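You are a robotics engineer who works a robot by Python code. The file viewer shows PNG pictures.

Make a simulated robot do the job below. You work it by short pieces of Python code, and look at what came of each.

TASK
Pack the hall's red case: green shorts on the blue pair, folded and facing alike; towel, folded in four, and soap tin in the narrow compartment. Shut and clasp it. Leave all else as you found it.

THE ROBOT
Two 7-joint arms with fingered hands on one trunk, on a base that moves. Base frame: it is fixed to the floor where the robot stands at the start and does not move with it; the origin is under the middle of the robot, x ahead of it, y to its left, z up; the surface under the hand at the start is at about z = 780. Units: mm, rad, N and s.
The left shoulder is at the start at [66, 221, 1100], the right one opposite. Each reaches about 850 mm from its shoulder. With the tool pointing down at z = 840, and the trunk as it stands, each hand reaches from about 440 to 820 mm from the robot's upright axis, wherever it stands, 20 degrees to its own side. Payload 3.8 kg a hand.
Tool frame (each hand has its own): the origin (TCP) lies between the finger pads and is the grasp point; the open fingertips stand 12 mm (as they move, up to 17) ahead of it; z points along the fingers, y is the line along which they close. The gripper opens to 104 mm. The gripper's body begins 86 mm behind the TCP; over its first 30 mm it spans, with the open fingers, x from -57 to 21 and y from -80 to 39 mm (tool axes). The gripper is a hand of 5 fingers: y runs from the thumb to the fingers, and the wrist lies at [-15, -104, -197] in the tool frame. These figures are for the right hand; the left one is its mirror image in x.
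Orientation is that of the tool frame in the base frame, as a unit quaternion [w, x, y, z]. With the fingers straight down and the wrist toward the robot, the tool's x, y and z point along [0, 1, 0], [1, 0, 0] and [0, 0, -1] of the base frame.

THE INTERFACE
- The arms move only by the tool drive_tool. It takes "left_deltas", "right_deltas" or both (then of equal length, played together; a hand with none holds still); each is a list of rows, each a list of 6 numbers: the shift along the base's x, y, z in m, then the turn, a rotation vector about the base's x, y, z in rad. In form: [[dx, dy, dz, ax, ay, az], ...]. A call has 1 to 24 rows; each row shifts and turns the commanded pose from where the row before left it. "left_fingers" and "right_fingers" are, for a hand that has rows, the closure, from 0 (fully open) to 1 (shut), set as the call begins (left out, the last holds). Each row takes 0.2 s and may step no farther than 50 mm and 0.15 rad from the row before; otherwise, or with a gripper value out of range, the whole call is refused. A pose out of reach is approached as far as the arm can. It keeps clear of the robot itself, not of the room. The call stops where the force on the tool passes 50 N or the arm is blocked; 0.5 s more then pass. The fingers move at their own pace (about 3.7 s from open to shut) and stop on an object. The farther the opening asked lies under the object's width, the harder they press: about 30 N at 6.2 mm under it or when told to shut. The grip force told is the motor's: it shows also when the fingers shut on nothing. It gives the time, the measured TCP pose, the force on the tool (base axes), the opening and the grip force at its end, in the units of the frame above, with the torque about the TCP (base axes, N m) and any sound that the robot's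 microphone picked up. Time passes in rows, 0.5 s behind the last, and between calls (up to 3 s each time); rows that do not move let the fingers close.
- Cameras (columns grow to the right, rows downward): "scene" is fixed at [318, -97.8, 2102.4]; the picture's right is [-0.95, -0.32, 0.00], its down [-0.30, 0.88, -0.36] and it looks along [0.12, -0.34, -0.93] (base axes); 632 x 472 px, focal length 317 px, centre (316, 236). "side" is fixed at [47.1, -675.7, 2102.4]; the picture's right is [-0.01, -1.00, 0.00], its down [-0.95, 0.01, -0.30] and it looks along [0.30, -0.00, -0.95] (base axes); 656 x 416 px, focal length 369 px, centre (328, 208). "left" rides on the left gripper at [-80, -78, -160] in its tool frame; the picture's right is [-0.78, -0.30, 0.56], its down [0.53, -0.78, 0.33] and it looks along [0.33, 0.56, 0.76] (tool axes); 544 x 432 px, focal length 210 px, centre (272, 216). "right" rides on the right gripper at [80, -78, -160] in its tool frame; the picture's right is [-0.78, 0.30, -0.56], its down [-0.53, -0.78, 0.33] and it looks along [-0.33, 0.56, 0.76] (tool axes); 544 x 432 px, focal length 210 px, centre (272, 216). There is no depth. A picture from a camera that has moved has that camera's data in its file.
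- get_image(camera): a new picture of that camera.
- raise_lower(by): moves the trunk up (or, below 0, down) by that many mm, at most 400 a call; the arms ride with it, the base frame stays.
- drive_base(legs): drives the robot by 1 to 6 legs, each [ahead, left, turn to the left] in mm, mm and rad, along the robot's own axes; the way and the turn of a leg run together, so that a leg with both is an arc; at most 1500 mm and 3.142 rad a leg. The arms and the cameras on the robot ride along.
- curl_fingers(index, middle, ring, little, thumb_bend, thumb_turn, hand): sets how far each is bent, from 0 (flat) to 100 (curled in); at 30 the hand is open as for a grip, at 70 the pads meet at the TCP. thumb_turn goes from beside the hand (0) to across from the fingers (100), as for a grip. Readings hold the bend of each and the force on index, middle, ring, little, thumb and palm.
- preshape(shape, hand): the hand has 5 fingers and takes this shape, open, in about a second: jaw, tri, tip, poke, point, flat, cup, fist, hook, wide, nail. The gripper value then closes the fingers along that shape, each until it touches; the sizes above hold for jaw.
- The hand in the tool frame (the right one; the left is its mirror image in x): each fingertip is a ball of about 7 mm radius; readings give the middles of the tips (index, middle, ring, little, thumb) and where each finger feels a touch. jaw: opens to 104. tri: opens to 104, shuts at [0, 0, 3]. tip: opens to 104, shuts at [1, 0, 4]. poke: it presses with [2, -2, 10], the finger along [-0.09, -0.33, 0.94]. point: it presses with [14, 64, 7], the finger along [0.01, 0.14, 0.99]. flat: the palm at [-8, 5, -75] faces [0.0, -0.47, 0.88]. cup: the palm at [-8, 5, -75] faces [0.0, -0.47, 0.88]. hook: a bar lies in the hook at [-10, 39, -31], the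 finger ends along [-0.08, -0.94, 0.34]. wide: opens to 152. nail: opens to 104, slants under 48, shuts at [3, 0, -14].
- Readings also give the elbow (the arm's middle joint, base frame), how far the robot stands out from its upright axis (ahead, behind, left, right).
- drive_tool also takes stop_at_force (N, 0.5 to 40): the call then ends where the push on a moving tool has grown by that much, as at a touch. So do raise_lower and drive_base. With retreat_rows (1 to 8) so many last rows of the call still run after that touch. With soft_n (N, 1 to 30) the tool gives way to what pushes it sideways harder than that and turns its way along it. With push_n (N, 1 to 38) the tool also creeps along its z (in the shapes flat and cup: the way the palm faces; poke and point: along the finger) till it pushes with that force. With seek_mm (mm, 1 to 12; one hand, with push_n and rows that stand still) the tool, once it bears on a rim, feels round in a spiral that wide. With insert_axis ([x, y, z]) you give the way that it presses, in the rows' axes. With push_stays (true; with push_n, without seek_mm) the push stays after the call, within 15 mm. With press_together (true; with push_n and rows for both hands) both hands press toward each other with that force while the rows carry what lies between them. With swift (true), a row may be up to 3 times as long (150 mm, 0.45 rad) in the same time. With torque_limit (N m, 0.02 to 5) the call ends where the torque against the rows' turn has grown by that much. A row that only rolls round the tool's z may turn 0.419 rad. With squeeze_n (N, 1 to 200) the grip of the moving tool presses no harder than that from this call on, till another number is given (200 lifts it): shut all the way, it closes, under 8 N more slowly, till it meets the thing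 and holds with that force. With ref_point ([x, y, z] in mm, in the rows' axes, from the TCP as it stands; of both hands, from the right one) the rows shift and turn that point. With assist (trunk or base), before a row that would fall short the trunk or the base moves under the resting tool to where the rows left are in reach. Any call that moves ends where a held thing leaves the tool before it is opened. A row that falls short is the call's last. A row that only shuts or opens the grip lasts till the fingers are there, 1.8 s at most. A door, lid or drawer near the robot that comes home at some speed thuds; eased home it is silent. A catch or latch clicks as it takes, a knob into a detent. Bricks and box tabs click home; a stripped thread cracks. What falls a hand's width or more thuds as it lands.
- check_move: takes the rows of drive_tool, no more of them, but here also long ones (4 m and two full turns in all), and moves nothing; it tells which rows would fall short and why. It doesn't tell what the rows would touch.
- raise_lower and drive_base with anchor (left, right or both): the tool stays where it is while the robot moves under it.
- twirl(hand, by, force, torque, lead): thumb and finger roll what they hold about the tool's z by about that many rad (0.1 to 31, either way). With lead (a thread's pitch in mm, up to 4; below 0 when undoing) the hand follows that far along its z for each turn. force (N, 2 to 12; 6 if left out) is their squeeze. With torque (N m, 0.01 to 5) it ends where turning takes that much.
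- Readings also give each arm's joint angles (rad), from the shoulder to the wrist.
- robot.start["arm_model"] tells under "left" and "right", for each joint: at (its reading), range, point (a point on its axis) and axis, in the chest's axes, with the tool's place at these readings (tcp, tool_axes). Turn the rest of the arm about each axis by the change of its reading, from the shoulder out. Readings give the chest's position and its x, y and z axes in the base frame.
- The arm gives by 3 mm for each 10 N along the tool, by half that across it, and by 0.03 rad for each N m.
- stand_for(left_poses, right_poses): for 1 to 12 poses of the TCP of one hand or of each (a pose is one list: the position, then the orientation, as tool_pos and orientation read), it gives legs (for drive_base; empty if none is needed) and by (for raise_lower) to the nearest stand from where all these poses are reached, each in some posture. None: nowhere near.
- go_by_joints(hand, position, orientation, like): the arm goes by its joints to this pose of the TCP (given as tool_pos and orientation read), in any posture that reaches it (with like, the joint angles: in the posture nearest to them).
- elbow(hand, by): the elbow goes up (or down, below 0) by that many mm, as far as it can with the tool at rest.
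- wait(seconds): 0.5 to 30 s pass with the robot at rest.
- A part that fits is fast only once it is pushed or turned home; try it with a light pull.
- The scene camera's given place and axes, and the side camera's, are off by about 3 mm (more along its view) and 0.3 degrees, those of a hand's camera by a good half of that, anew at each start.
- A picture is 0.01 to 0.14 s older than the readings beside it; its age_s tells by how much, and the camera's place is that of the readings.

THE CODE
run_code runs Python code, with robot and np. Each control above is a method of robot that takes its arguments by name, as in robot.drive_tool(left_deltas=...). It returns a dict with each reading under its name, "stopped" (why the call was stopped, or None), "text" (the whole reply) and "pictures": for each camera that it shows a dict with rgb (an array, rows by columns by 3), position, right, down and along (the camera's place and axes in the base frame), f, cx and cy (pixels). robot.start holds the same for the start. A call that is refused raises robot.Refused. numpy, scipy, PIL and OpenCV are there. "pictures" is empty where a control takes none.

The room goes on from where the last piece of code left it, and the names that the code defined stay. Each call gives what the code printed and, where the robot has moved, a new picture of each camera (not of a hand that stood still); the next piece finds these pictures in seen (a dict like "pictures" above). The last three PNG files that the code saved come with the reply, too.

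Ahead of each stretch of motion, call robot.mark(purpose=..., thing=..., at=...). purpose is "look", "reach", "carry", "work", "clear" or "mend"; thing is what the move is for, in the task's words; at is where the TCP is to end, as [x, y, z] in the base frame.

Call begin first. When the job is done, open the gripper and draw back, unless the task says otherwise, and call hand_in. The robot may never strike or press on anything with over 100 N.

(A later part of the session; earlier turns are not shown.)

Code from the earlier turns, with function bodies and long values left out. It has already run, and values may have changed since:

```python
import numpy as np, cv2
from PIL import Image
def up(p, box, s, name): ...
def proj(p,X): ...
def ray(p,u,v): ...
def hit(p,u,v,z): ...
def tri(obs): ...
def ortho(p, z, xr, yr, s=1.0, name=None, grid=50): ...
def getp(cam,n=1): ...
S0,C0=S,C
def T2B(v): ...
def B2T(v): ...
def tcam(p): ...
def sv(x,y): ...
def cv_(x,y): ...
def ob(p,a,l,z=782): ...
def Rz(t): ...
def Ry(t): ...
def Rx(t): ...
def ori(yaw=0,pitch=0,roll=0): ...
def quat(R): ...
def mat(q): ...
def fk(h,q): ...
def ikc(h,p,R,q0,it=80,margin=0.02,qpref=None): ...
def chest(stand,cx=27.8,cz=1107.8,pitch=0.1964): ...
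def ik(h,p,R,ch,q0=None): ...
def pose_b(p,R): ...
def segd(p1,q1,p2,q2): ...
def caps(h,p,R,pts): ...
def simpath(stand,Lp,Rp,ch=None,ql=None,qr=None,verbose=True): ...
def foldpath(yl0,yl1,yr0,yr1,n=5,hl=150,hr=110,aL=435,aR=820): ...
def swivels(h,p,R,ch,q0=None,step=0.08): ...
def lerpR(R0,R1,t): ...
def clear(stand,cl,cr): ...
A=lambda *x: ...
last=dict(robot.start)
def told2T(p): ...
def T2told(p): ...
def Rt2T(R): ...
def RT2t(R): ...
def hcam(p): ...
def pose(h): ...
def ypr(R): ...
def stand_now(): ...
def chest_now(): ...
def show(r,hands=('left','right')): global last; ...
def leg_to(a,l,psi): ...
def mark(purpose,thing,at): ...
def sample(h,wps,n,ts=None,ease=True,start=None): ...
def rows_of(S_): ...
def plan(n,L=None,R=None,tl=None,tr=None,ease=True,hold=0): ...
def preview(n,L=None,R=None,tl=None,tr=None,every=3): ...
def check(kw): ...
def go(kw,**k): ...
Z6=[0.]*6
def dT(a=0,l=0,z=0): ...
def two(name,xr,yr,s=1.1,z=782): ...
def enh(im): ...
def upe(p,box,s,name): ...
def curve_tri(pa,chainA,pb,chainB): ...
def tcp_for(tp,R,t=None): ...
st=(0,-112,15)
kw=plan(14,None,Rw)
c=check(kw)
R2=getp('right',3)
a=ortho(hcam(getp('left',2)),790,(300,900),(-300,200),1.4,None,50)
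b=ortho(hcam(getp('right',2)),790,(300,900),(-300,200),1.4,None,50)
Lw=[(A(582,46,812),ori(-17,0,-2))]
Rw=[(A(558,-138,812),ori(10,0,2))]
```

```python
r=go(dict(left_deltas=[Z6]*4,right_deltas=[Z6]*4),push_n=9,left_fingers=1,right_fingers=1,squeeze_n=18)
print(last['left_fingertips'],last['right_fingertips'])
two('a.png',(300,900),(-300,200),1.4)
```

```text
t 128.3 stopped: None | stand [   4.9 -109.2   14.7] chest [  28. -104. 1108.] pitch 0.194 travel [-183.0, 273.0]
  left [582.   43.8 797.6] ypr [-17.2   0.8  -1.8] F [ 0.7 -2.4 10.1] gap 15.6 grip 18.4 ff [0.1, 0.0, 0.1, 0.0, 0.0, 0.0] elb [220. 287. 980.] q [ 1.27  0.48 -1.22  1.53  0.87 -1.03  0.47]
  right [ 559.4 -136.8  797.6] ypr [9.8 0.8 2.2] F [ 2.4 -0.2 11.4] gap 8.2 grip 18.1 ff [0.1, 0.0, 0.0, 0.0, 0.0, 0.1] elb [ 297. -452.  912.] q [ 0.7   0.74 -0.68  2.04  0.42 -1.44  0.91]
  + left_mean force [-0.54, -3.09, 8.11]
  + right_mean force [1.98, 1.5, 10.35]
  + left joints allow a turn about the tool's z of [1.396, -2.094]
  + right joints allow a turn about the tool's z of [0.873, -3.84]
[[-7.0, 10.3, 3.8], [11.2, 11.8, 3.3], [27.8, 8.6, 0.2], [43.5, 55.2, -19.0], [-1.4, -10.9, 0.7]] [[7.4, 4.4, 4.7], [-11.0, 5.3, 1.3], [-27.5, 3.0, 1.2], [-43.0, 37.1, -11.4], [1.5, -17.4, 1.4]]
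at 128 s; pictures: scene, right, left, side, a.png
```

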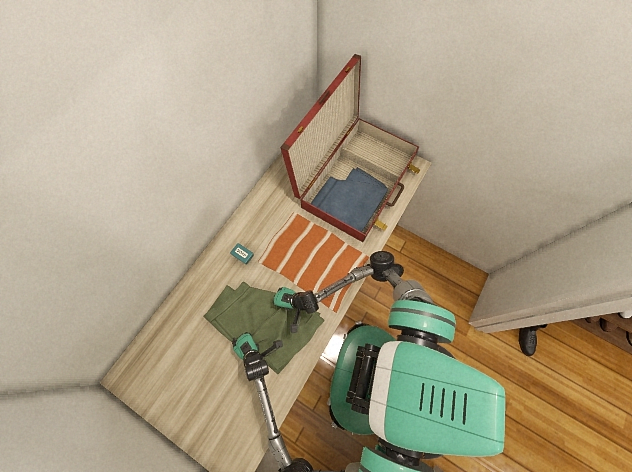

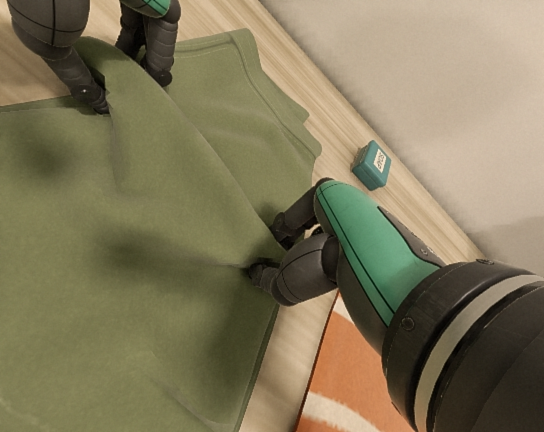

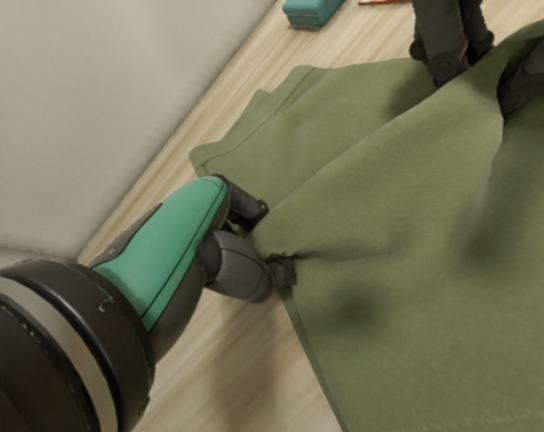

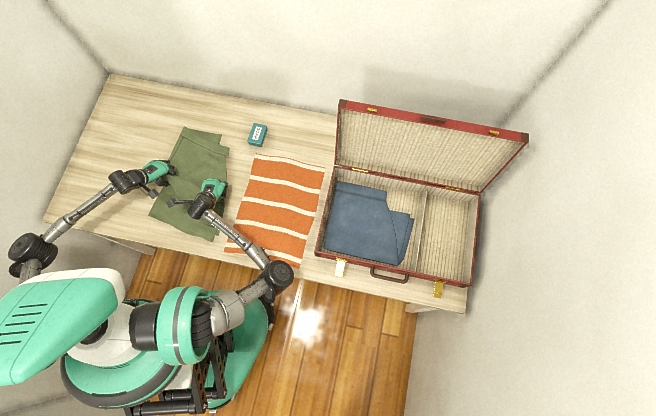

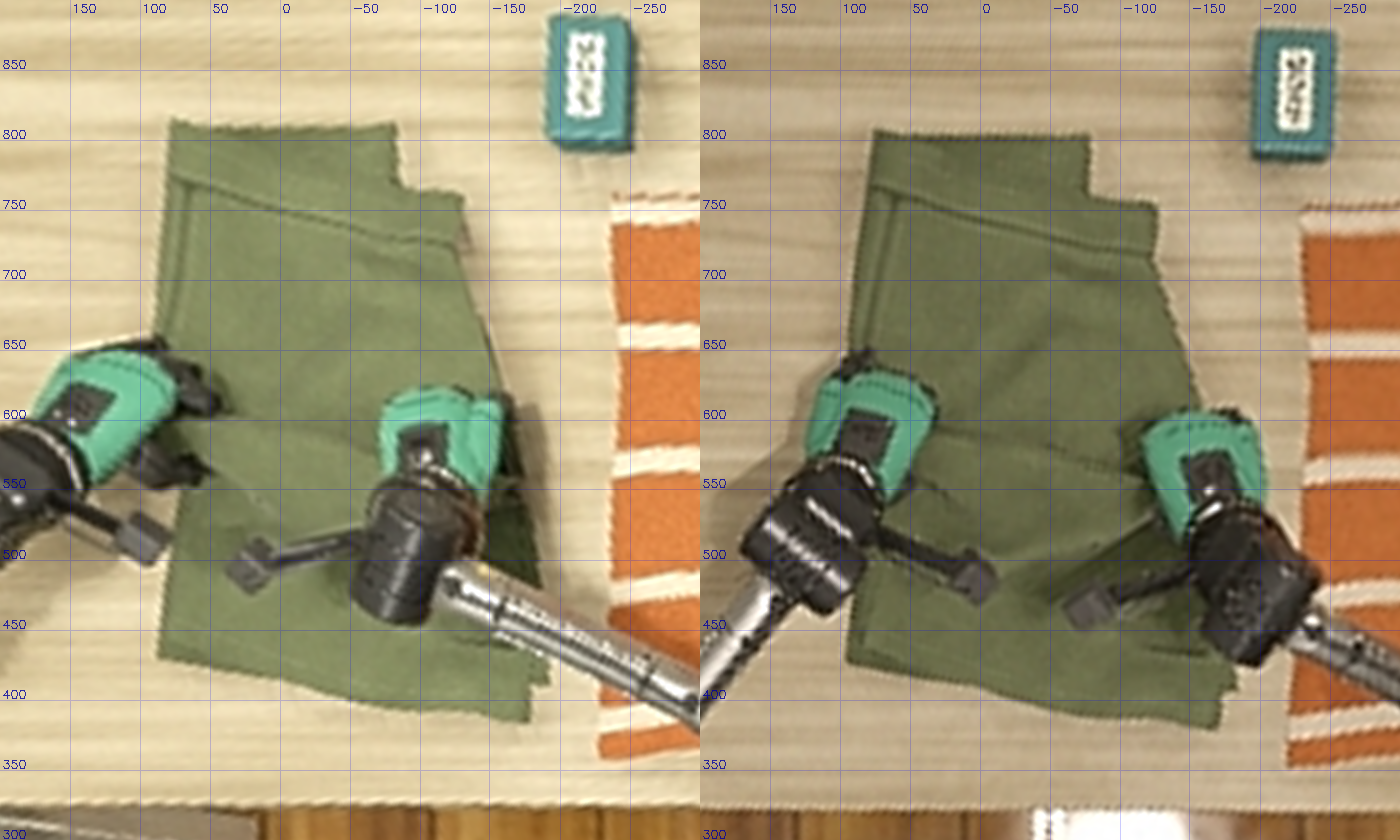

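```python
Lw=[(A(582,42,870),ori(-17,3,-2)),(A(588,42,1000),ori(-16,16,-2)),(A(590,42,1135),ori(-15,30,-2))]
Rw=[(A(559,-136,870),ori(10,3,2)),(A(566,-136,1000),ori(10,16,2)),(A(570,-137,1135),ori(10,30,2))]
preview(16,Lw,Rw,every=8); kw=plan(16,Lw,Rw); c=check(kw)
mark('carry','green shorts',Lw[-1][0])
if 'every row' in c['text']: r=go(kw)
print(last['left_fingertips'],last['right_fingertips'])
up(getp('side',3),(110,90,290,270),5,'a.png')
```

```text
[587.  42. 966.] [ 564. -136.  966.] err 0 0 elb [ 221.  310. 1030.] [ 338. -442.  953.] {'arms': (42, 'cam', 'cam'), 'wallL': (101, 'elbow'), 'wallR': (594, 'elbow'), 'table': (101, 'elbow'), 'torso': (229, 'wrist')} 
     [ 1.44  0.55 -1.08  1.74  0.93 -1.16  0.56] [ 0.95  0.73 -0.57  2.22  0.51 -1.69  0.88]
[ 590.   42. 1135.] [ 570. -137. 1135.] err 0 0 elb [ 226.  317. 1076.] [ 380. -416. 1013.] {'arms': (57, 'cam', 'cam'), 'wallL': (94, 'elbow'), 'wallR': (620, 'elbow'), 'table': (161, 'elbow'), 'torso': (191, 'wrist')} 
     [ 1.6   0.56 -0.93  1.81  0.91 -1.15  0.62] [ 1.28  0.67 -0.51  2.23  0.5  -1.79  0.81]
check: every row is in reach
left fingertips at the last pose, as now bent (base frame): [[586.0, -94.0, 1129.0], [596.0, -78.0, 1131.0], [600.0, -61.0, 1130.0], [636.0, -62.0, 1170.0], [571.0, -80.0, 1122.0]]
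right fingertips at the last pose, as now bent (base frame): [[526.0, -247.0, 1126.0], [524.0, -266.0, 1129.0], [522.0, -283.0, 1128.0], [543.0, -300.0, 1155.0], [506.0, -254.0, 1118.0]]
t 132.2 stopped: None | stand [   4.8 -109.2   14.7] chest [  30. -104. 1109.] pitch 0.195 travel [-183.0, 273.0]
  left [ 589.5   44.  1127.9] ypr [-14.9  29.1  -1.9] F [-0.4 -0.8 -1.5] gap 12.1 grip 18.3 ff [0.0, 0.1, 0.0, 0.1, 0.1, 0.0] elb [ 226.  316. 1070.] q [ 1.57  0.56 -0.91  1.82  0.9  -1.17  0.61]
  right [ 568.6 -138.1 1127.8] ypr [ 9.8 29.3  1.6] F [ 0.2  0.7 -0.9] gap 1.9 grip 18.1 ff [0.0, 0.0, 0.0, 0.0, 0.0, 0.0] elb [ 380. -415. 1008.] q [ 1.26  0.66 -0.5   2.24  0.48 -1.8   0.81]
  + left joints allow a turn about the tool's z of [2.269, -2.793]
  + right joints allow a turn about the tool's z of [0.349, -4.014]
[[-6.4, 8.1, 4.5], [10.7, 10.9, 3.4], [28.5, 7.1, 1.3], [43.5, 55.2, -19.0], [-1.6, -10.0, 1.3]] [[7.7, 3.6, 5.0], [-11.3, 5.3, 2.5], [-28.2, 2.4, 0.6], [-43.6, 26.6, -12.4], [1.2, -14.8, 2.9]]
at 132 s; pictures: scene, right, left, side, a.png
```

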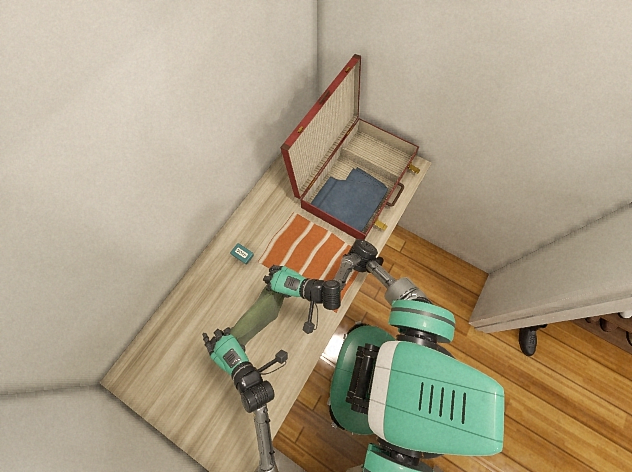

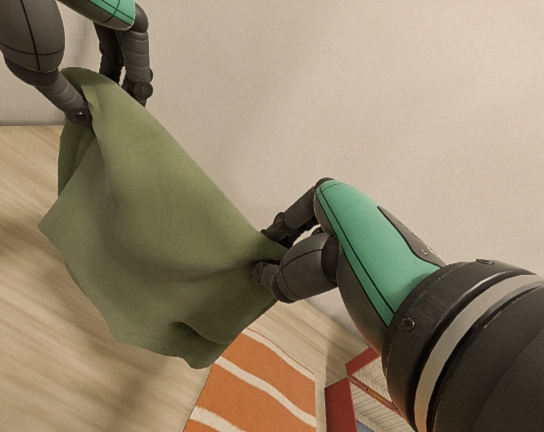

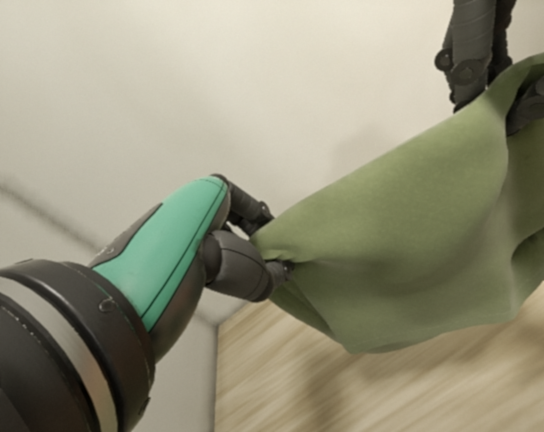

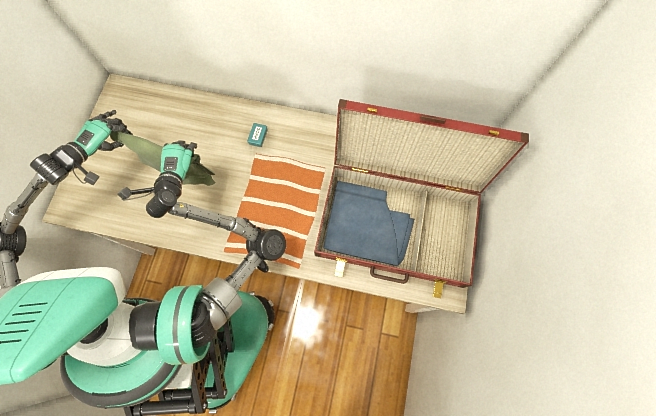

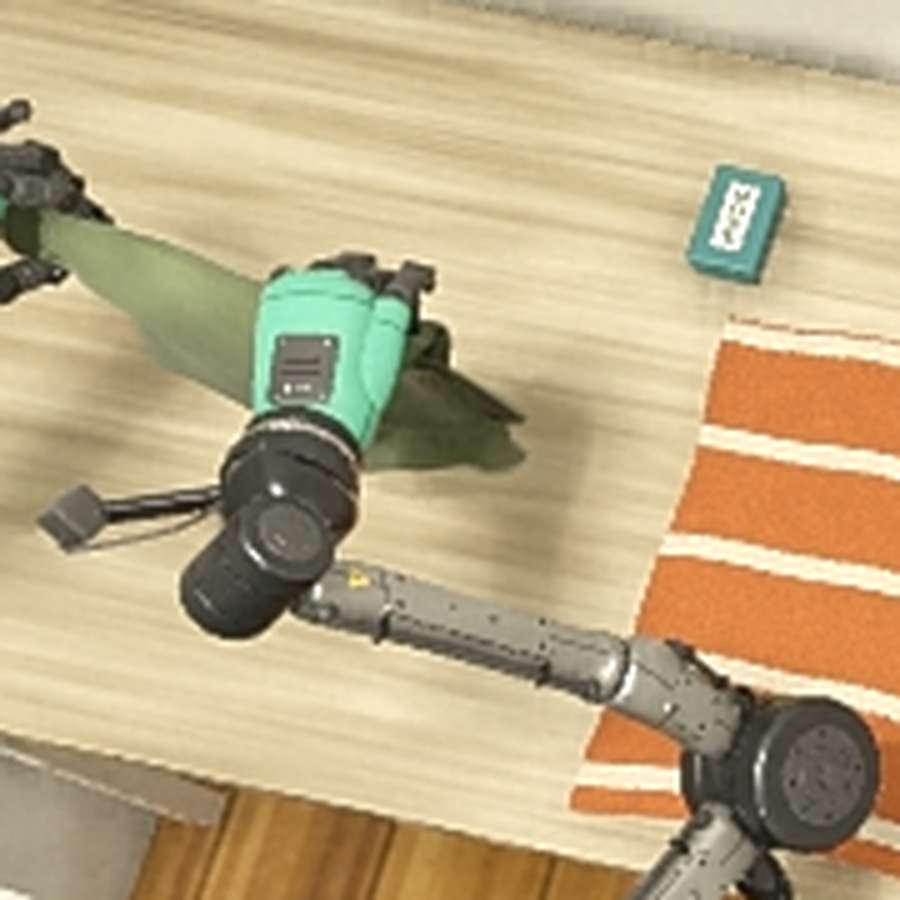

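```python
def pair(a,l,z,pitch,yl=-15,yr=10,da=-20):
    return (A(a,l,z),ori(yl,pitch,-2)),(A(a+da,l-181,z),ori(yr,pitch,2))
seq=[pair(715,-608,1060,30),pair(610,-608,940,33),pair(500,-608,850,38)]
ql=np.array(last['left_joint angles']); qr=np.array(last['right_joint angles'])
for st in [(0,-600,0),(0,-560,-8),(20,-540,-10),(-10,-600,5)]:
    print(st); simpath(st,[s[0] for s in seq],[s[1] for s in seq],chest(st),ql,qr)
```

```text
(0, -600, 0)
[ 715. -608. 1060.] [ 695. -789. 1060.] err 0 0 elb [ 346. -301. 1054.] [ 284. -983.  987.] {'arms': (59, 'cam', 'cam'), 'wallL': (712, 'elbow'), 'wallR': (53, 'elbow'), 'table': (135, 'elbow'), 'torso': (245, 'elbow')} 
     [ 1.55  0.36 -1.04  1.45  0.55 -1.05  0.77] [ 1.18  0.64 -0.52  1.71  0.64 -1.14  0.41]
[ 610. -608.  940.] [ 590. -789.  940.] err 0 0 elb [ 296. -244.  976.] [  165. -1042.   933.] {'arms': (61, 'cam', 'cam'), 'wallL': (655, 'elbow'), 'wallR': (-6, 'elbow'), 'table': (81, 'elbow'), 'torso': (231, 'wrist')} 
     [ 1.22  0.57 -1.14  1.95  0.16 -1.11  1.1 ] [ 0.58  0.89 -0.4   2.18  0.39 -0.93  0.7 ]
[ 500. -608.  850.] [ 480. -789.  850.] err 0 0 elb [ 231. -215.  920.] [   26. -1051.   922.] {'arms': (65, 'cam', 'cam'), 'wallL': (626, 'elbow'), 'wallR': (-15, 'elbow'), 'table': (68, 'elbow'), 'torso': (116, 'wrist')} 
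     [ 0.9   0.69 -1.31  2.22 -0.37 -1.16  1.35] [-0.19  0.92 -0.15  2.44 -0.19 -0.65  1.01]
(0, -560, -8)
[ 715. -608. 1060.] [ 695. -789. 1060.] err 0 0 elb [ 378. -280. 1050.] [ 258. -949.  998.] {'arms': (59, 'cam', 'cam'), 'wallL': (691, 'elbow'), 'wallR': (87, 'elbow'), 'table': (146, 'elbow'), 'torso': (255, 'elbow')} 
     [ 1.53  0.46 -1.02  1.55  0.49 -1.14  0.85] [ 1.28  0.51 -0.6   1.54  0.71 -1.06  0.29]
[ 610. -608.  940.] [ 590. -789.  940.] err 0 0 elb [ 335. -228.  980.] [  139. -1002.   928.] {'arms': (61, 'cam', 'cam'), 'wallL': (639, 'elbow'), 'wallR': (34, 'elbow'), 'table': (76, 'elbow'), 'torso': (226, 'wrist')} 
     [ 1.21  0.65 -1.14  2.01  0.12 -1.21  1.18] [ 0.73  0.79 -0.51  2.05  0.51 -0.87  0.54]
[ 500. -608.  850.] [ 480. -789.  850.] err 0 0 elb [ 284. -206.  926.] [   -0. -1011.   913.] {'arms': (65, 'cam', 'cam'), 'wallL': (617, 'elbow'), 'wallR': (25, 'elbow'), 'table': (61, 'elbow'), 'torso': (109, 'wrist')} 
     [ 0.93  0.71 -1.34  2.25 -0.4  -1.31  1.42] [ 0.02  0.91 -0.27  2.33  0.04 -0.56  0.81]
(20, -540, -10)
[ 715. -608. 1060.] [ 695. -789. 1060.] err 0 0 elb [ 405. -266. 1049.] [ 259. -943.  994.] {'arms': (59, 'cam', 'cam'), 'wallL': (677, 'elbow'), 'wallR': (93, 'elbow'), 'table': (142, 'elbow'), 'torso': (257, 'elbow')} 
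     [ 1.52  0.49 -1.03  1.63  0.46 -1.21  0.92] [ 1.25  0.53 -0.58  1.59  0.75 -1.07  0.27]
[ 610. -608.  940.] [ 590. -789.  940.] err 0 0 elb [ 367. -220.  981.] [ 133. -992.  929.] {'arms': (61, 'cam', 'cam'), 'wallL': (631, 'elbow'), 'wallR': (44, 'elbow'), 'table': (77, 'elbow'), 'torso': (206, 'wrist')} 
     [ 1.22  0.65 -1.17  2.07  0.09 -1.3   1.23] [ 0.69  0.82 -0.48  2.08  0.56 -0.85  0.5 ]
[ 500. -608.  850.] [ 480. -789.  850.] err 0 0 elb [ 323. -205.  926.] [ -10. -993.  920.] {'arms': (65, 'cam', 'cam'), 'wallL': (616, 'elbow'), 'wallR': (43, 'elbow'), 'table': (68, 'elbow'), 'torso': (87, 'wrist')} 
     [ 0.96  0.68 -1.41  2.27 -0.43 -1.42  1.45] [-0.06  0.93 -0.19  2.35  0.11 -0.51  0.75]
(-10, -600, 5)
[ 715. -608. 1060.] [ 695. -789. 1060.] err 0 0 elb [ 323. -317. 1063.] [ 286. -984.  985.] {'arms': (59, 'cam', 'cam'), 'wallL': (728, 'elbow'), 'wallR': (52, 'elbow'), 'table': (133, 'elbow'), 'torso': (225, 'elbow')} 
     [ 1.59  0.2  -1.07  1.28  0.58 -0.98  0.71] [ 1.11  0.74 -0.43  1.74  0.66 -1.15  0.42]
[ 610. -608.  940.] [ 590. -789.  940.] err 0 0 elb [ 275. -254.  977.] [  164. -1047.   944.] {'arms': (61, 'cam', 'cam'), 'wallL': (665, 'elbow'), 'wallR': (-11, 'elbow'), 'table': (92, 'elbow'), 'torso': (236, 'elbow')} 
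     [ 1.26  0.44 -1.18  1.83  0.18 -1.05  1.05] [ 0.44  0.98 -0.24  2.21  0.4  -0.91  0.74]
[ 500. -608.  850.] [ 480. -789.  850.] err 0 0 elb [ 207. -222.  915.] [   19. -1041.   922.] {'arms': (65, 'cam', 'cam'), 'wallL': (633, 'elbow'), 'wallR': (-5, 'elbow'), 'table': (63, 'elbow'), 'torso': (125, 'wrist')} 
     [ 0.95  0.58 -1.32  2.13 -0.33 -1.1   1.3 ] [-0.36  0.85  0.05  2.46 -0.17 -0.62  0.96]
at 132 s; pictures: none, as the robot has not moved
```

```python
S1=getp('side',1)
for uv in [(215,174),(215,181)]: print([hit(tcam(S1),*uv,z).round() for z in (850,880,910,940)])
st=(-10,-510,-12)
simpath(st,[s[0] for s in seq],[s[1] for s in seq],chest(st),ql,qr)
```

```text
[array([ 620., -134.,  850.]), array([ 609., -146.,  880.]), array([ 599., -159.,  910.]), array([ 589., -171.,  940.])]
[array([ 593., -142.,  850.]), array([ 584., -154.,  880.]), array([ 574., -166.,  910.]), array([ 564., -179.,  940.])]
[ 715. -608. 1060.] [ 695. -789. 1060.] err 0 0 elb [ 389. -271. 1055.] [ 236. -905. 1011.] {'arms': (59, 'cam', 'cam'), 'wallL': (682, 'elbow'), 'wallR': (131, 'elbow'), 'table': (159, 'elbow'), 'torso': (253, 'elbow')} 
     [ 1.55  0.42 -1.04  1.47  0.44 -1.16  0.89] [ 1.34  0.46 -0.61  1.36  0.83 -0.99  0.13]
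[ 610. -608.  940.] [ 590. -789.  940.] err 0 0 elb [ 356. -222.  983.] [ 115. -956.  932.] {'arms': (61, 'cam', 'cam'), 'wallL': (633, 'elbow'), 'wallR': (80, 'elbow'), 'table': (80, 'elbow'), 'torso': (236, 'wrist')} 
     [ 1.25  0.58 -1.17  1.93  0.09 -1.26  1.22] [ 0.8   0.76 -0.52  1.9   0.67 -0.8   0.35]
[ 500. -608.  850.] [ 480. -789.  850.] err 0 0 elb [ 315. -205.  927.] [ -22. -966.  915.] {'arms': (65, 'cam', 'cam'), 'wallL': (616, 'elbow'), 'wallR': (70, 'elbow'), 'table': (63, 'elbow'), 'torso': (117, 'wrist')} 
     [ 1.    0.61 -1.39  2.16 -0.38 -1.4   1.45] [ 0.13  0.92 -0.27  2.2   0.32 -0.46  0.58]
at 134 s; pictures: none, as the robot has not moved
```

```python
mark('carry','green shorts',[582,-636,1128])
r=show(robot.drive_base(legs=[leg_to(*st)]))
L2=getp('left',3); R2=getp('right',3); S1=getp('side',3); C1=getp('scene',3)
up(S1,(290,90,540,320),4,'a.png'); up(C1,(270,80,440,260),5,'b.png'); up(R2,(0,0,400,432),2,'c.png')
```

```text
t 137.6 stopped: None | stand [ -13.5 -508.1  -12.3] chest [  13. -514. 1109.] pitch 0.195 travel [-184.0, 272.0]
  left [ 578.3 -638.4 1127.4] ypr [-42.1  29.1  -1.9] F [-0.9 -0.6 -1.5] gap 12.1 grip 17.7 ff [0.1, 0.1, 0.0, 0.0, 0.1, 0.0] elb [ 380. -230. 1070.] q [ 1.57  0.56 -0.91  1.82  0.9  -1.17  0.61]
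  right [ 476.6 -790.7 1127.3] ypr [-17.3  29.3   1.4] F [ 0.4  0.7 -1.2] gap 0.3 grip 17.5 ff [0.1, 0.0, 0.1, 0.0, 0.0, 0.0] elb [ 182. -951. 1008.] q [ 1.26  0.66 -0.5   2.24  0.48 -1.8   0.81]
at 138 s; pictures: scene, right, left, side, a.png, b.png, c.png
```

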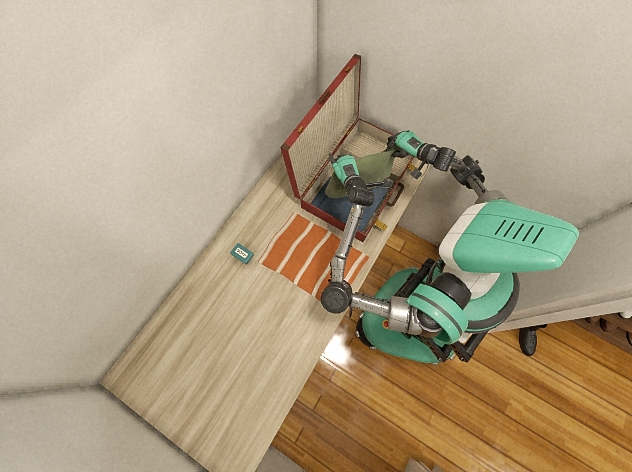

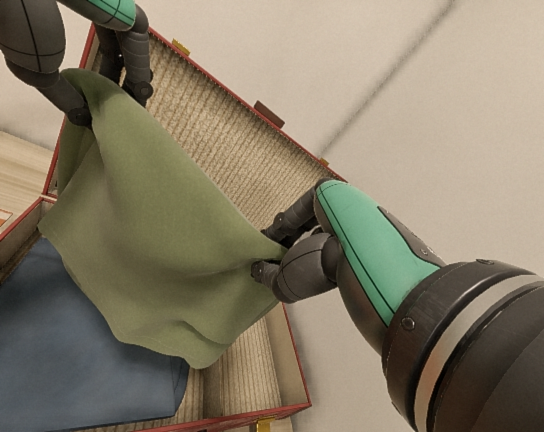

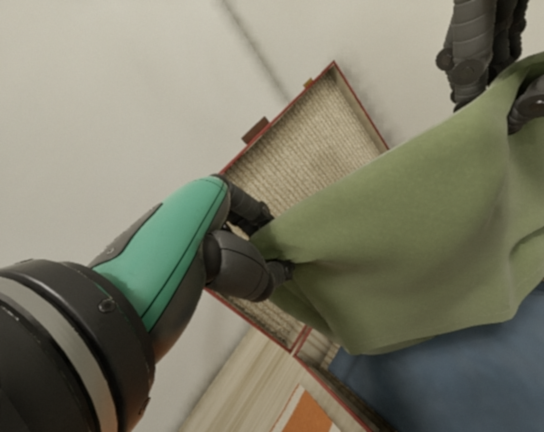

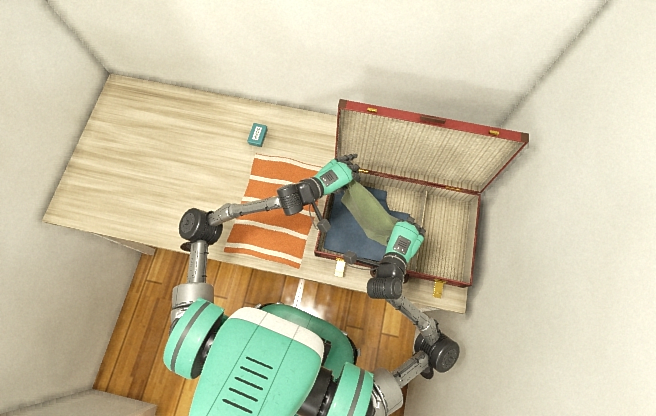

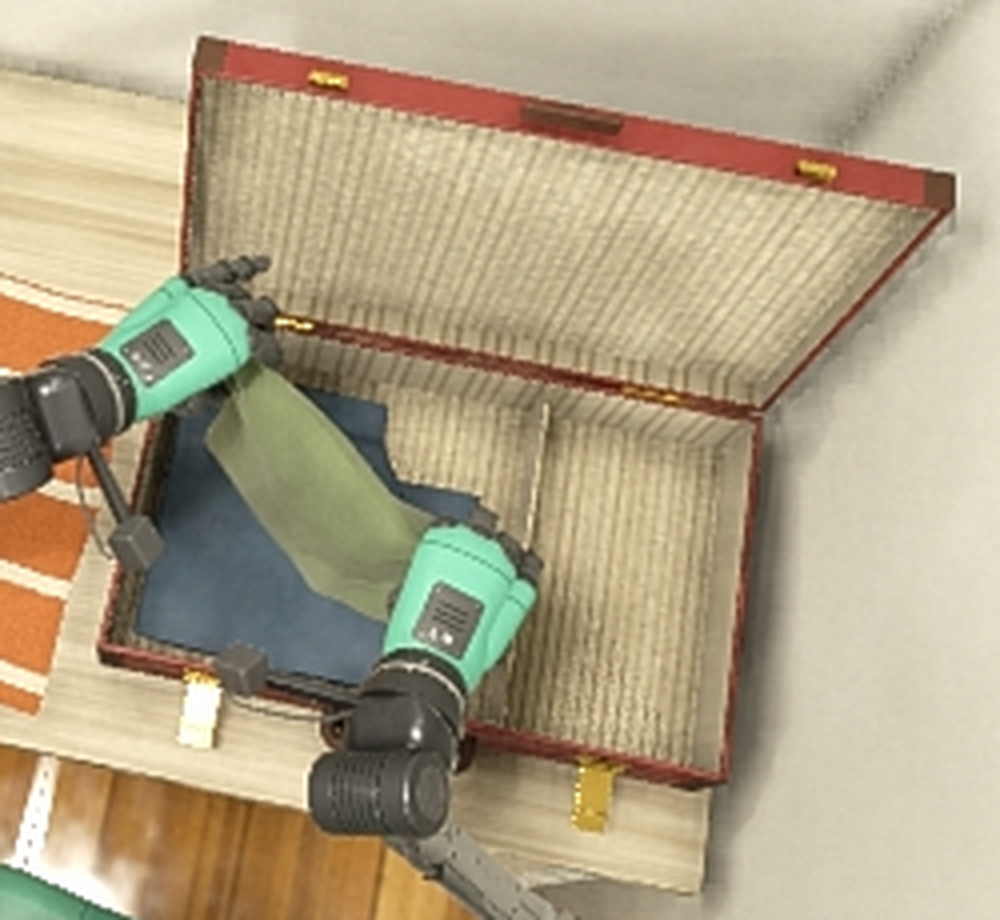

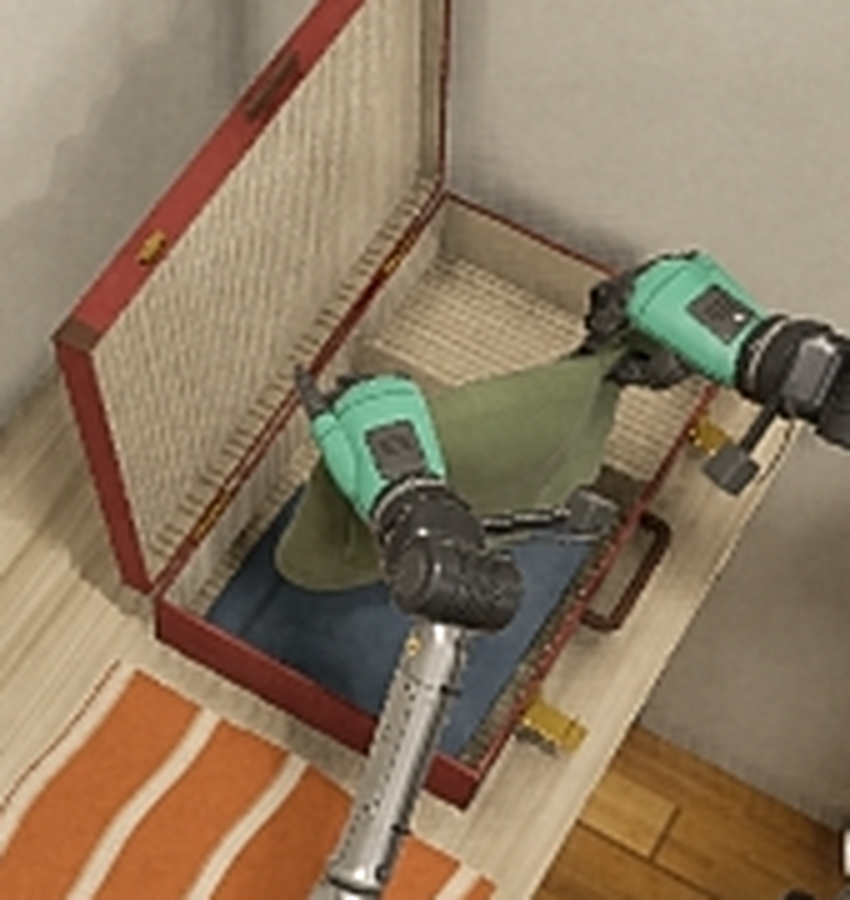

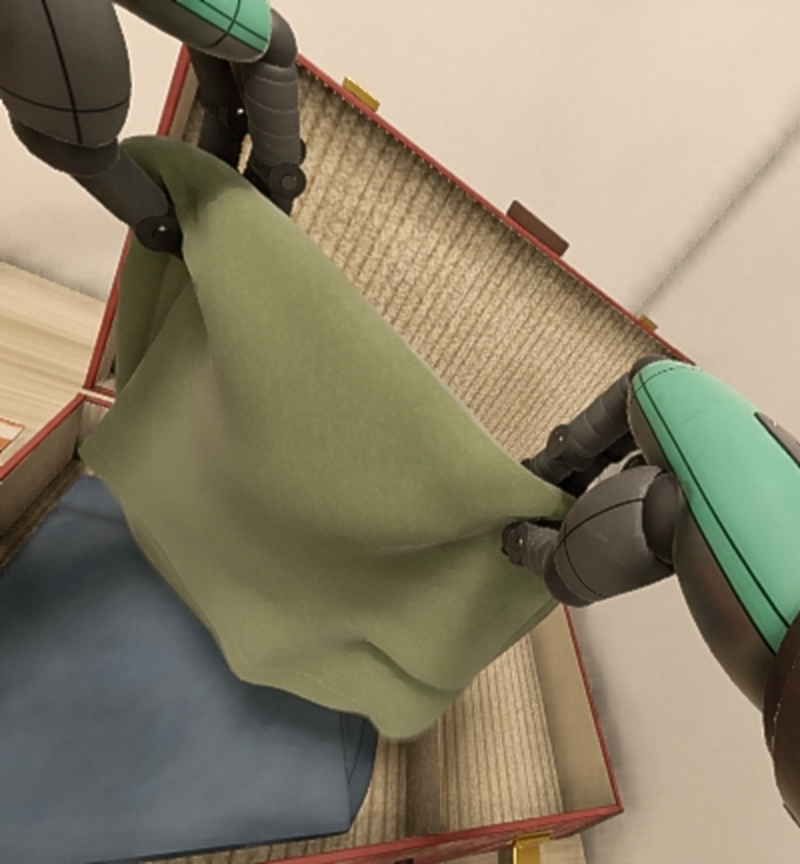

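```python
print('R rim NR',hit(hcam(R2),310.5,405,855).round(),'rim FL',hit(hcam(R2),42,197,855).round(),'blue NR',hit(hcam(R2),174,416,795).round())
print('L rim FL',hit(hcam(L2),293,355,855).round())
print('catchL',tri([(hcam(R2),181,46.5),(tcam(S1),372,110)]),'tab',tri([(hcam(R2),269,113),(hcam(L2),255.5,130)]),tri([(hcam(R2),269,113),(tcam(S1),433,120)]))
print('rim FL',tri([(hcam(R2),42,197),(hcam(L2),293,355),(tcam(S0),334.4,166.4)]))
print('rim NR',tri([(hcam(R2),310.5,405),(tcam(S0),472,284)]))
a=ortho(hcam(R2),855,(330,800),(-1150,-500),1.3,None,50); b=ortho(tcam(S0),855,(330,800),(-1150,-500),1.3,None,50)
Image.fromarray(np.hstack([a,b])).save('a.png')
```

```text
R rim NR [  404. -1093.   855.] rim FL [ 750. -562.  855.] blue NR [ 434. -849.  795.]
L rim FL [ 738. -565.  855.]
catchL (array([ 781.9, -653.2, 1194.4]), array([3.8, 3.8])) tab (array([ 739. , -809.2, 1203.9]), array([0.5, 0.5])) (array([ 781.2, -822.1, 1200.5]), array([2.1, 2.1]))
rim FL (array([ 734.8, -562.3,  864.4]), array([4.5, 4.7, 5.6]))
rim NR (array([  410.2, -1087.3,   862.4]), array([7., 7.]))
at 138 s; pictures: a.png
```

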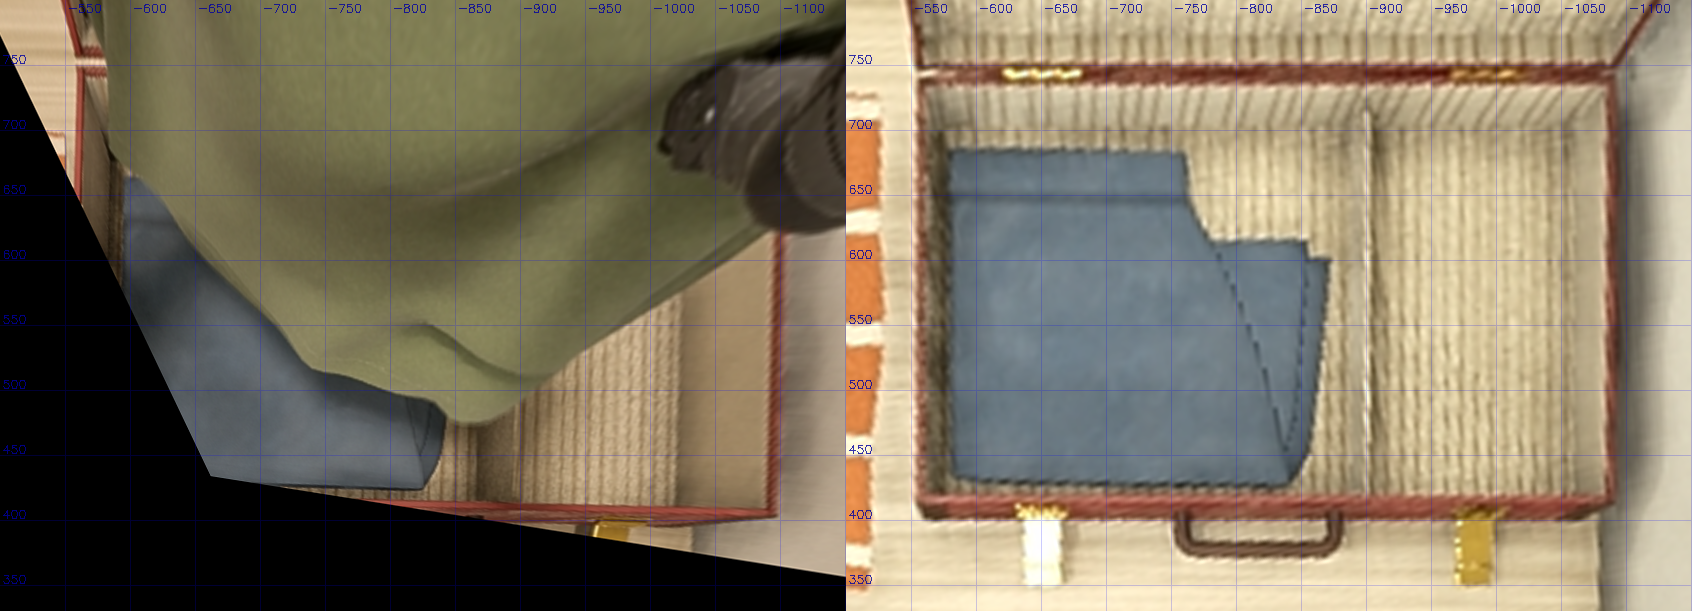

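```python
OFF=A(10,3,0)
l1,r1=pair(697,-613,1075,30,yl=-14,yr=11,da=-15)
l0_,r0_=pair(650,-618,1118,30,yl=-24,yr=1,da=-45); r0_=(A(605,-794,1118),r0_[1])
preview(12,[l0_,l1],[r0_,r1],tl=[.6,1],tr=[.6,1],every=4); kw=plan(12,[l0_,l1],[r0_,r1],tl=[.6,1],tr=[.6,1])
mark('carry','green shorts',l1[0])
r=go(kw)
L2=getp('left',3); R2=getp('right',3); S1=getp('side',3); C1=getp('scene',3)
up(S1,(290,90,540,320),4,'a.png'); up(C1,(270,80,440,260),5,'b.png')
print(hit(tcam(C1),326,195,900))
```

```text
[ 615. -624. 1125.] [ 543. -791. 1125.] err 0 0 elb [ 387. -234. 1074.] [ 189. -941. 1004.] {'arms': (58, 'cam', 'cam'), 'wallL': (645, 'elbow'), 'wallR': (95, 'elbow'), 'table': (152, 'elbow'), 'torso': (262, 'wrist')} 
     [ 1.59  0.53 -0.95  1.76  0.75 -1.22  0.73] [ 1.25  0.64 -0.49  2.03  0.58 -1.52  0.63]
[ 662. -616. 1112.] [ 625. -794. 1112.] err 0 0 elb [ 392. -255. 1076.] [ 212. -922. 1010.] {'arms': (58, 'cam', 'cam'), 'wallL': (666, 'elbow'), 'wallR': (114, 'elbow'), 'table': (158, 'elbow'), 'torso': (259, 'elbow')} 
     [ 1.61  0.46 -1.    1.62  0.57 -1.26  0.85] [ 1.31  0.55 -0.52  1.67  0.73 -1.23  0.34]
[ 697. -613. 1075.] [ 682. -794. 1075.] err 0 0 elb [ 392. -270. 1065.] [ 230. -901. 1013.] {'arms': (59, 'cam', 'cam'), 'wallL': (681, 'elbow'), 'wallR': (135, 'elbow'), 'table': (161, 'elbow'), 'torso': (252, 'elbow')} 
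     [ 1.58  0.41 -1.06  1.51  0.44 -1.24  0.94] [ 1.34  0.46 -0.55  1.38  0.86 -1.04  0.07]
t 141.4 stopped: None | stand [  -9.4 -502.   -12.2] chest [  17. -507. 1108.] pitch 0.196 travel [-184.0, 272.0]
  left [ 696.8 -611.8 1075.2] ypr [-14.2  30.1  -2. ] F [-0.7 -0.7 -1. ] gap 11.7 grip 18.0 ff [0.1, 0.1, 0.0, 0.0, 0.1, 0.0] elb [ 392. -269. 1064.] q [ 1.58  0.41 -1.05  1.52  0.44 -1.24  0.94]
  right [ 681.9 -793.6 1075.5] ypr [11.2 30.2  1.9] F [ 0.   0.4 -1.1] gap 0.3 grip 17.6 ff [0.1, 0.0, 0.0, 0.0, 0.0, 0.0] elb [ 231. -897. 1009.] q [ 1.32  0.45 -0.52  1.38  0.85 -1.05  0.05]
  + left joints allow a turn about the tool's z of [1.745, -1.571]
  + right joints allow a turn about the tool's z of [2.094, -1.047]
[ 638.08345588 -607.05425272  900.        ]
at 142 s; pictures: scene, right, left, side, a.png, b.png
```

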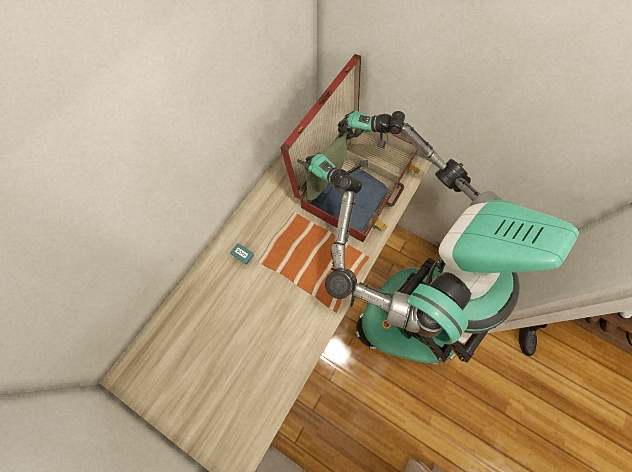

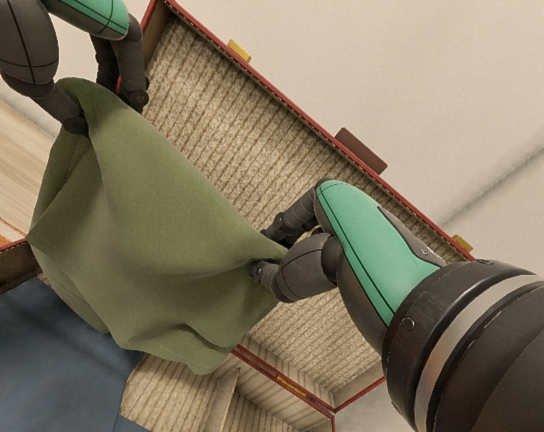

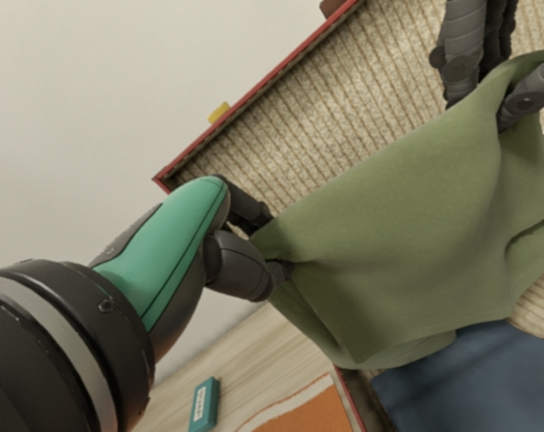

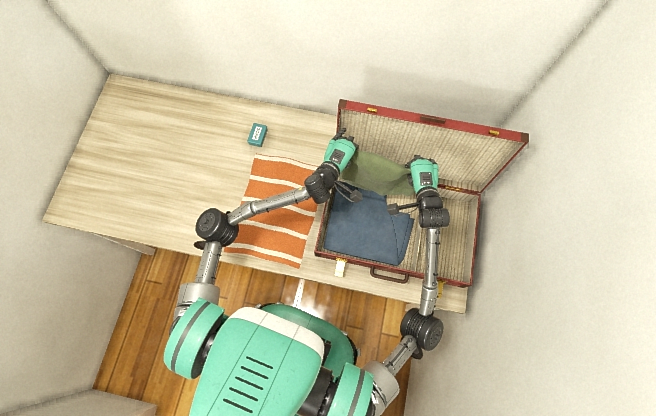

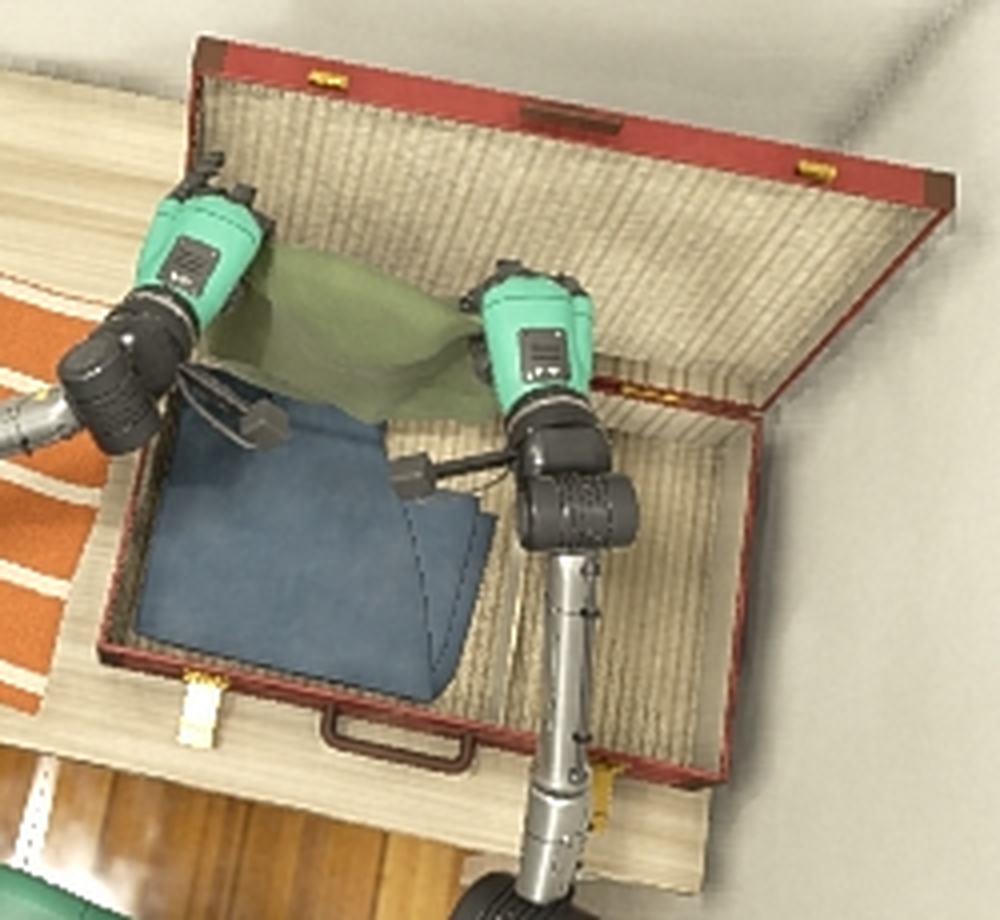

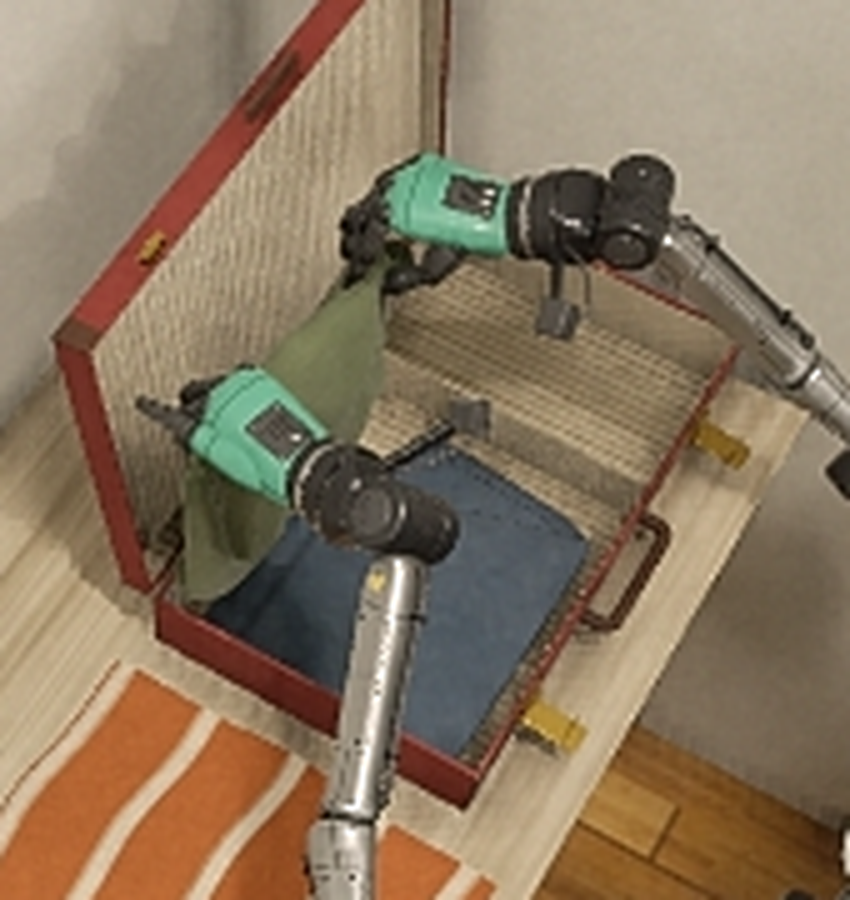

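```python
print('waist left',tri([(tcam(C1),309,200),(hcam(L2),340,367)]), [hit(tcam(C1),309,200,z).round() for z in (830,850)])
print('inner hem',tri([(hcam(R2),27,237),(hcam(L2),358,364)]))
print('hem kink',tri([(hcam(R2),107,334),(hcam(L2),509,318),(tcam(S1),290+368/4,90+420/4)]))
print('hem outer',[hit(hcam(R2),200,374,z).round() for z in (880,900,920)])
print('rim FL by left',hit(hcam(L2),335,366,860))
upe(L2,(250,250,544,432),4,'a.png')
```

```text
waist left (array([ 701.7, -565. ,  867.8]), array([4.8, 4.8])) [array([ 708., -579.,  830.]), array([ 702., -570.,  850.])]
inner hem (array([ 662.4, -603.4,  939.2]), array([2.3, 2.3]))
hem kink (array([ 625.1, -729.5,  951.7]), array([4.9, 5.8, 9.3]))
hem outer [array([ 673., -835.,  880.]), array([ 663., -829.,  900.]), array([ 653., -824.,  920.])]
rim FL by left [ 715.92072852 -557.95546256  860.        ]
at 142 s; pictures: a.png
```

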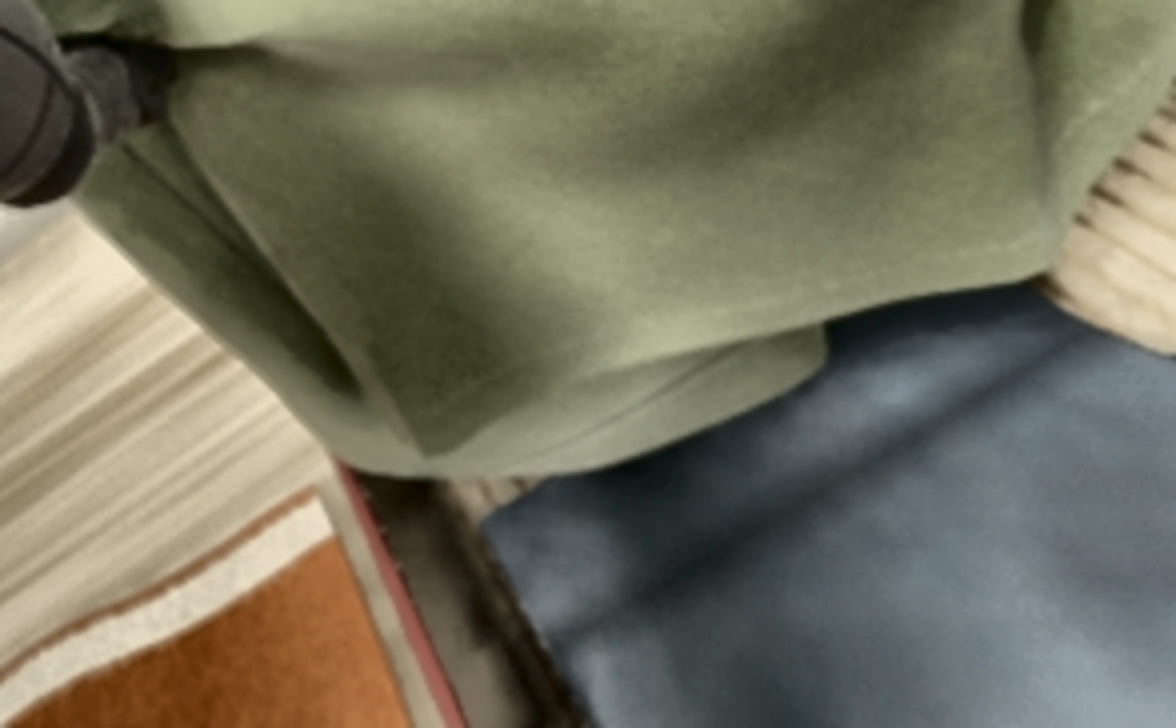

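```python
P=[pair(697,-632,1052,30,-14,11,-15),pair(660,-632,990,30,-14,11,-15),pair(590,-632,920,28,-14,11,-15),pair(508,-632,862,26,-14,11,-15)]
Lw=[x[0] for x in P]; Rw=[x[1] for x in P]
preview(20,Lw,Rw,tl=[.15,.38,.68,1],tr=[.15,.38,.68,1],every=10); kw=plan(20,Lw,Rw,tl=[.15,.38,.68,1],tr=[.15,.38,.68,1]); c=check(kw)
mark('carry','green shorts',Lw[-1][0])
if 'every row' in c['text']: r=go(kw)
two('a.png',(330,800),(-1000,-500),1.5,800)
```

```text
[ 634. -632.  960.] [ 619. -813.  960.] err 0 0 elb [ 377. -255. 1005.] [ 148. -932.  939.] {'arms': (58, 'cam', 'cam'), 'wallL': (666, 'elbow'), 'wallR': (104, 'elbow'), 'table': (87, 'elbow'), 'torso': (246, 'elbow')} 
     [ 1.37  0.45 -1.18  1.75  0.21 -1.29  1.18] [ 0.93  0.65 -0.45  1.7   0.84 -0.91  0.11]
[ 508. -632.  862.] [ 493. -813.  862.] err 0 0 elb [ 348. -241.  952.] [  13. -968.  927.] {'arms': (55, 'cam', 'cam'), 'wallL': (652, 'elbow'), 'wallR': (68, 'elbow'), 'table': (75, 'elbow'), 'torso': (152, 'wrist')} 
     [ 1.16  0.49 -1.34  2.06 -0.02 -1.5   1.38] [ 0.36  0.93 -0.28  2.11  0.76 -0.74  0.27]
check: every row is in reach
left fingertips at the last pose, as now bent (base frame): [[353.0, -740.0, 862.0], [362.0, -724.0, 864.0], [365.0, -707.0, 863.0], [404.0, -709.0, 902.0], [338.0, -727.0, 857.0]]
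right fingertips at the last pose, as now bent (base frame): [[298.0, -893.0, 859.0], [297.0, -912.0, 861.0], [293.0, -929.0, 861.0], [297.0, -945.0, 877.0], [281.0, -900.0, 853.0]]
t 146.9 stopped: None | stand [  -9.4 -502.   -12.2] chest [  17. -507. 1109.] pitch 0.196 travel [-184.0, 272.0]
  left [ 508.3 -632.4  861.3] ypr [-13.6  25.9  -2.2] F [-0.4  0.2 -0.1] gap 11.7 grip 17.8 ff [0.1, 0.0, 0.0, 0.1, 0.0, 0.1] elb [ 348. -241.  951.] q [ 1.16  0.48 -1.34  2.05 -0.02 -1.5   1.38]
  right [ 493.  -812.6  862.7] ypr [10.6 26.   2.2] F [ 0.4 -0.1 -0.7] gap 0.2 grip 18.3 ff [0.1, 0.0, 0.0, 0.0, 0.1, 0.0] elb [  13. -967.  925.] q [ 0.35  0.92 -0.27  2.11  0.76 -0.75  0.28]
  + left joints allow a turn about the tool's z of [4.363, -1.222]
  + right joints allow a turn about the tool's z of [2.094, -3.491]
at 147 s; pictures: scene, right, left, side, a.png
```

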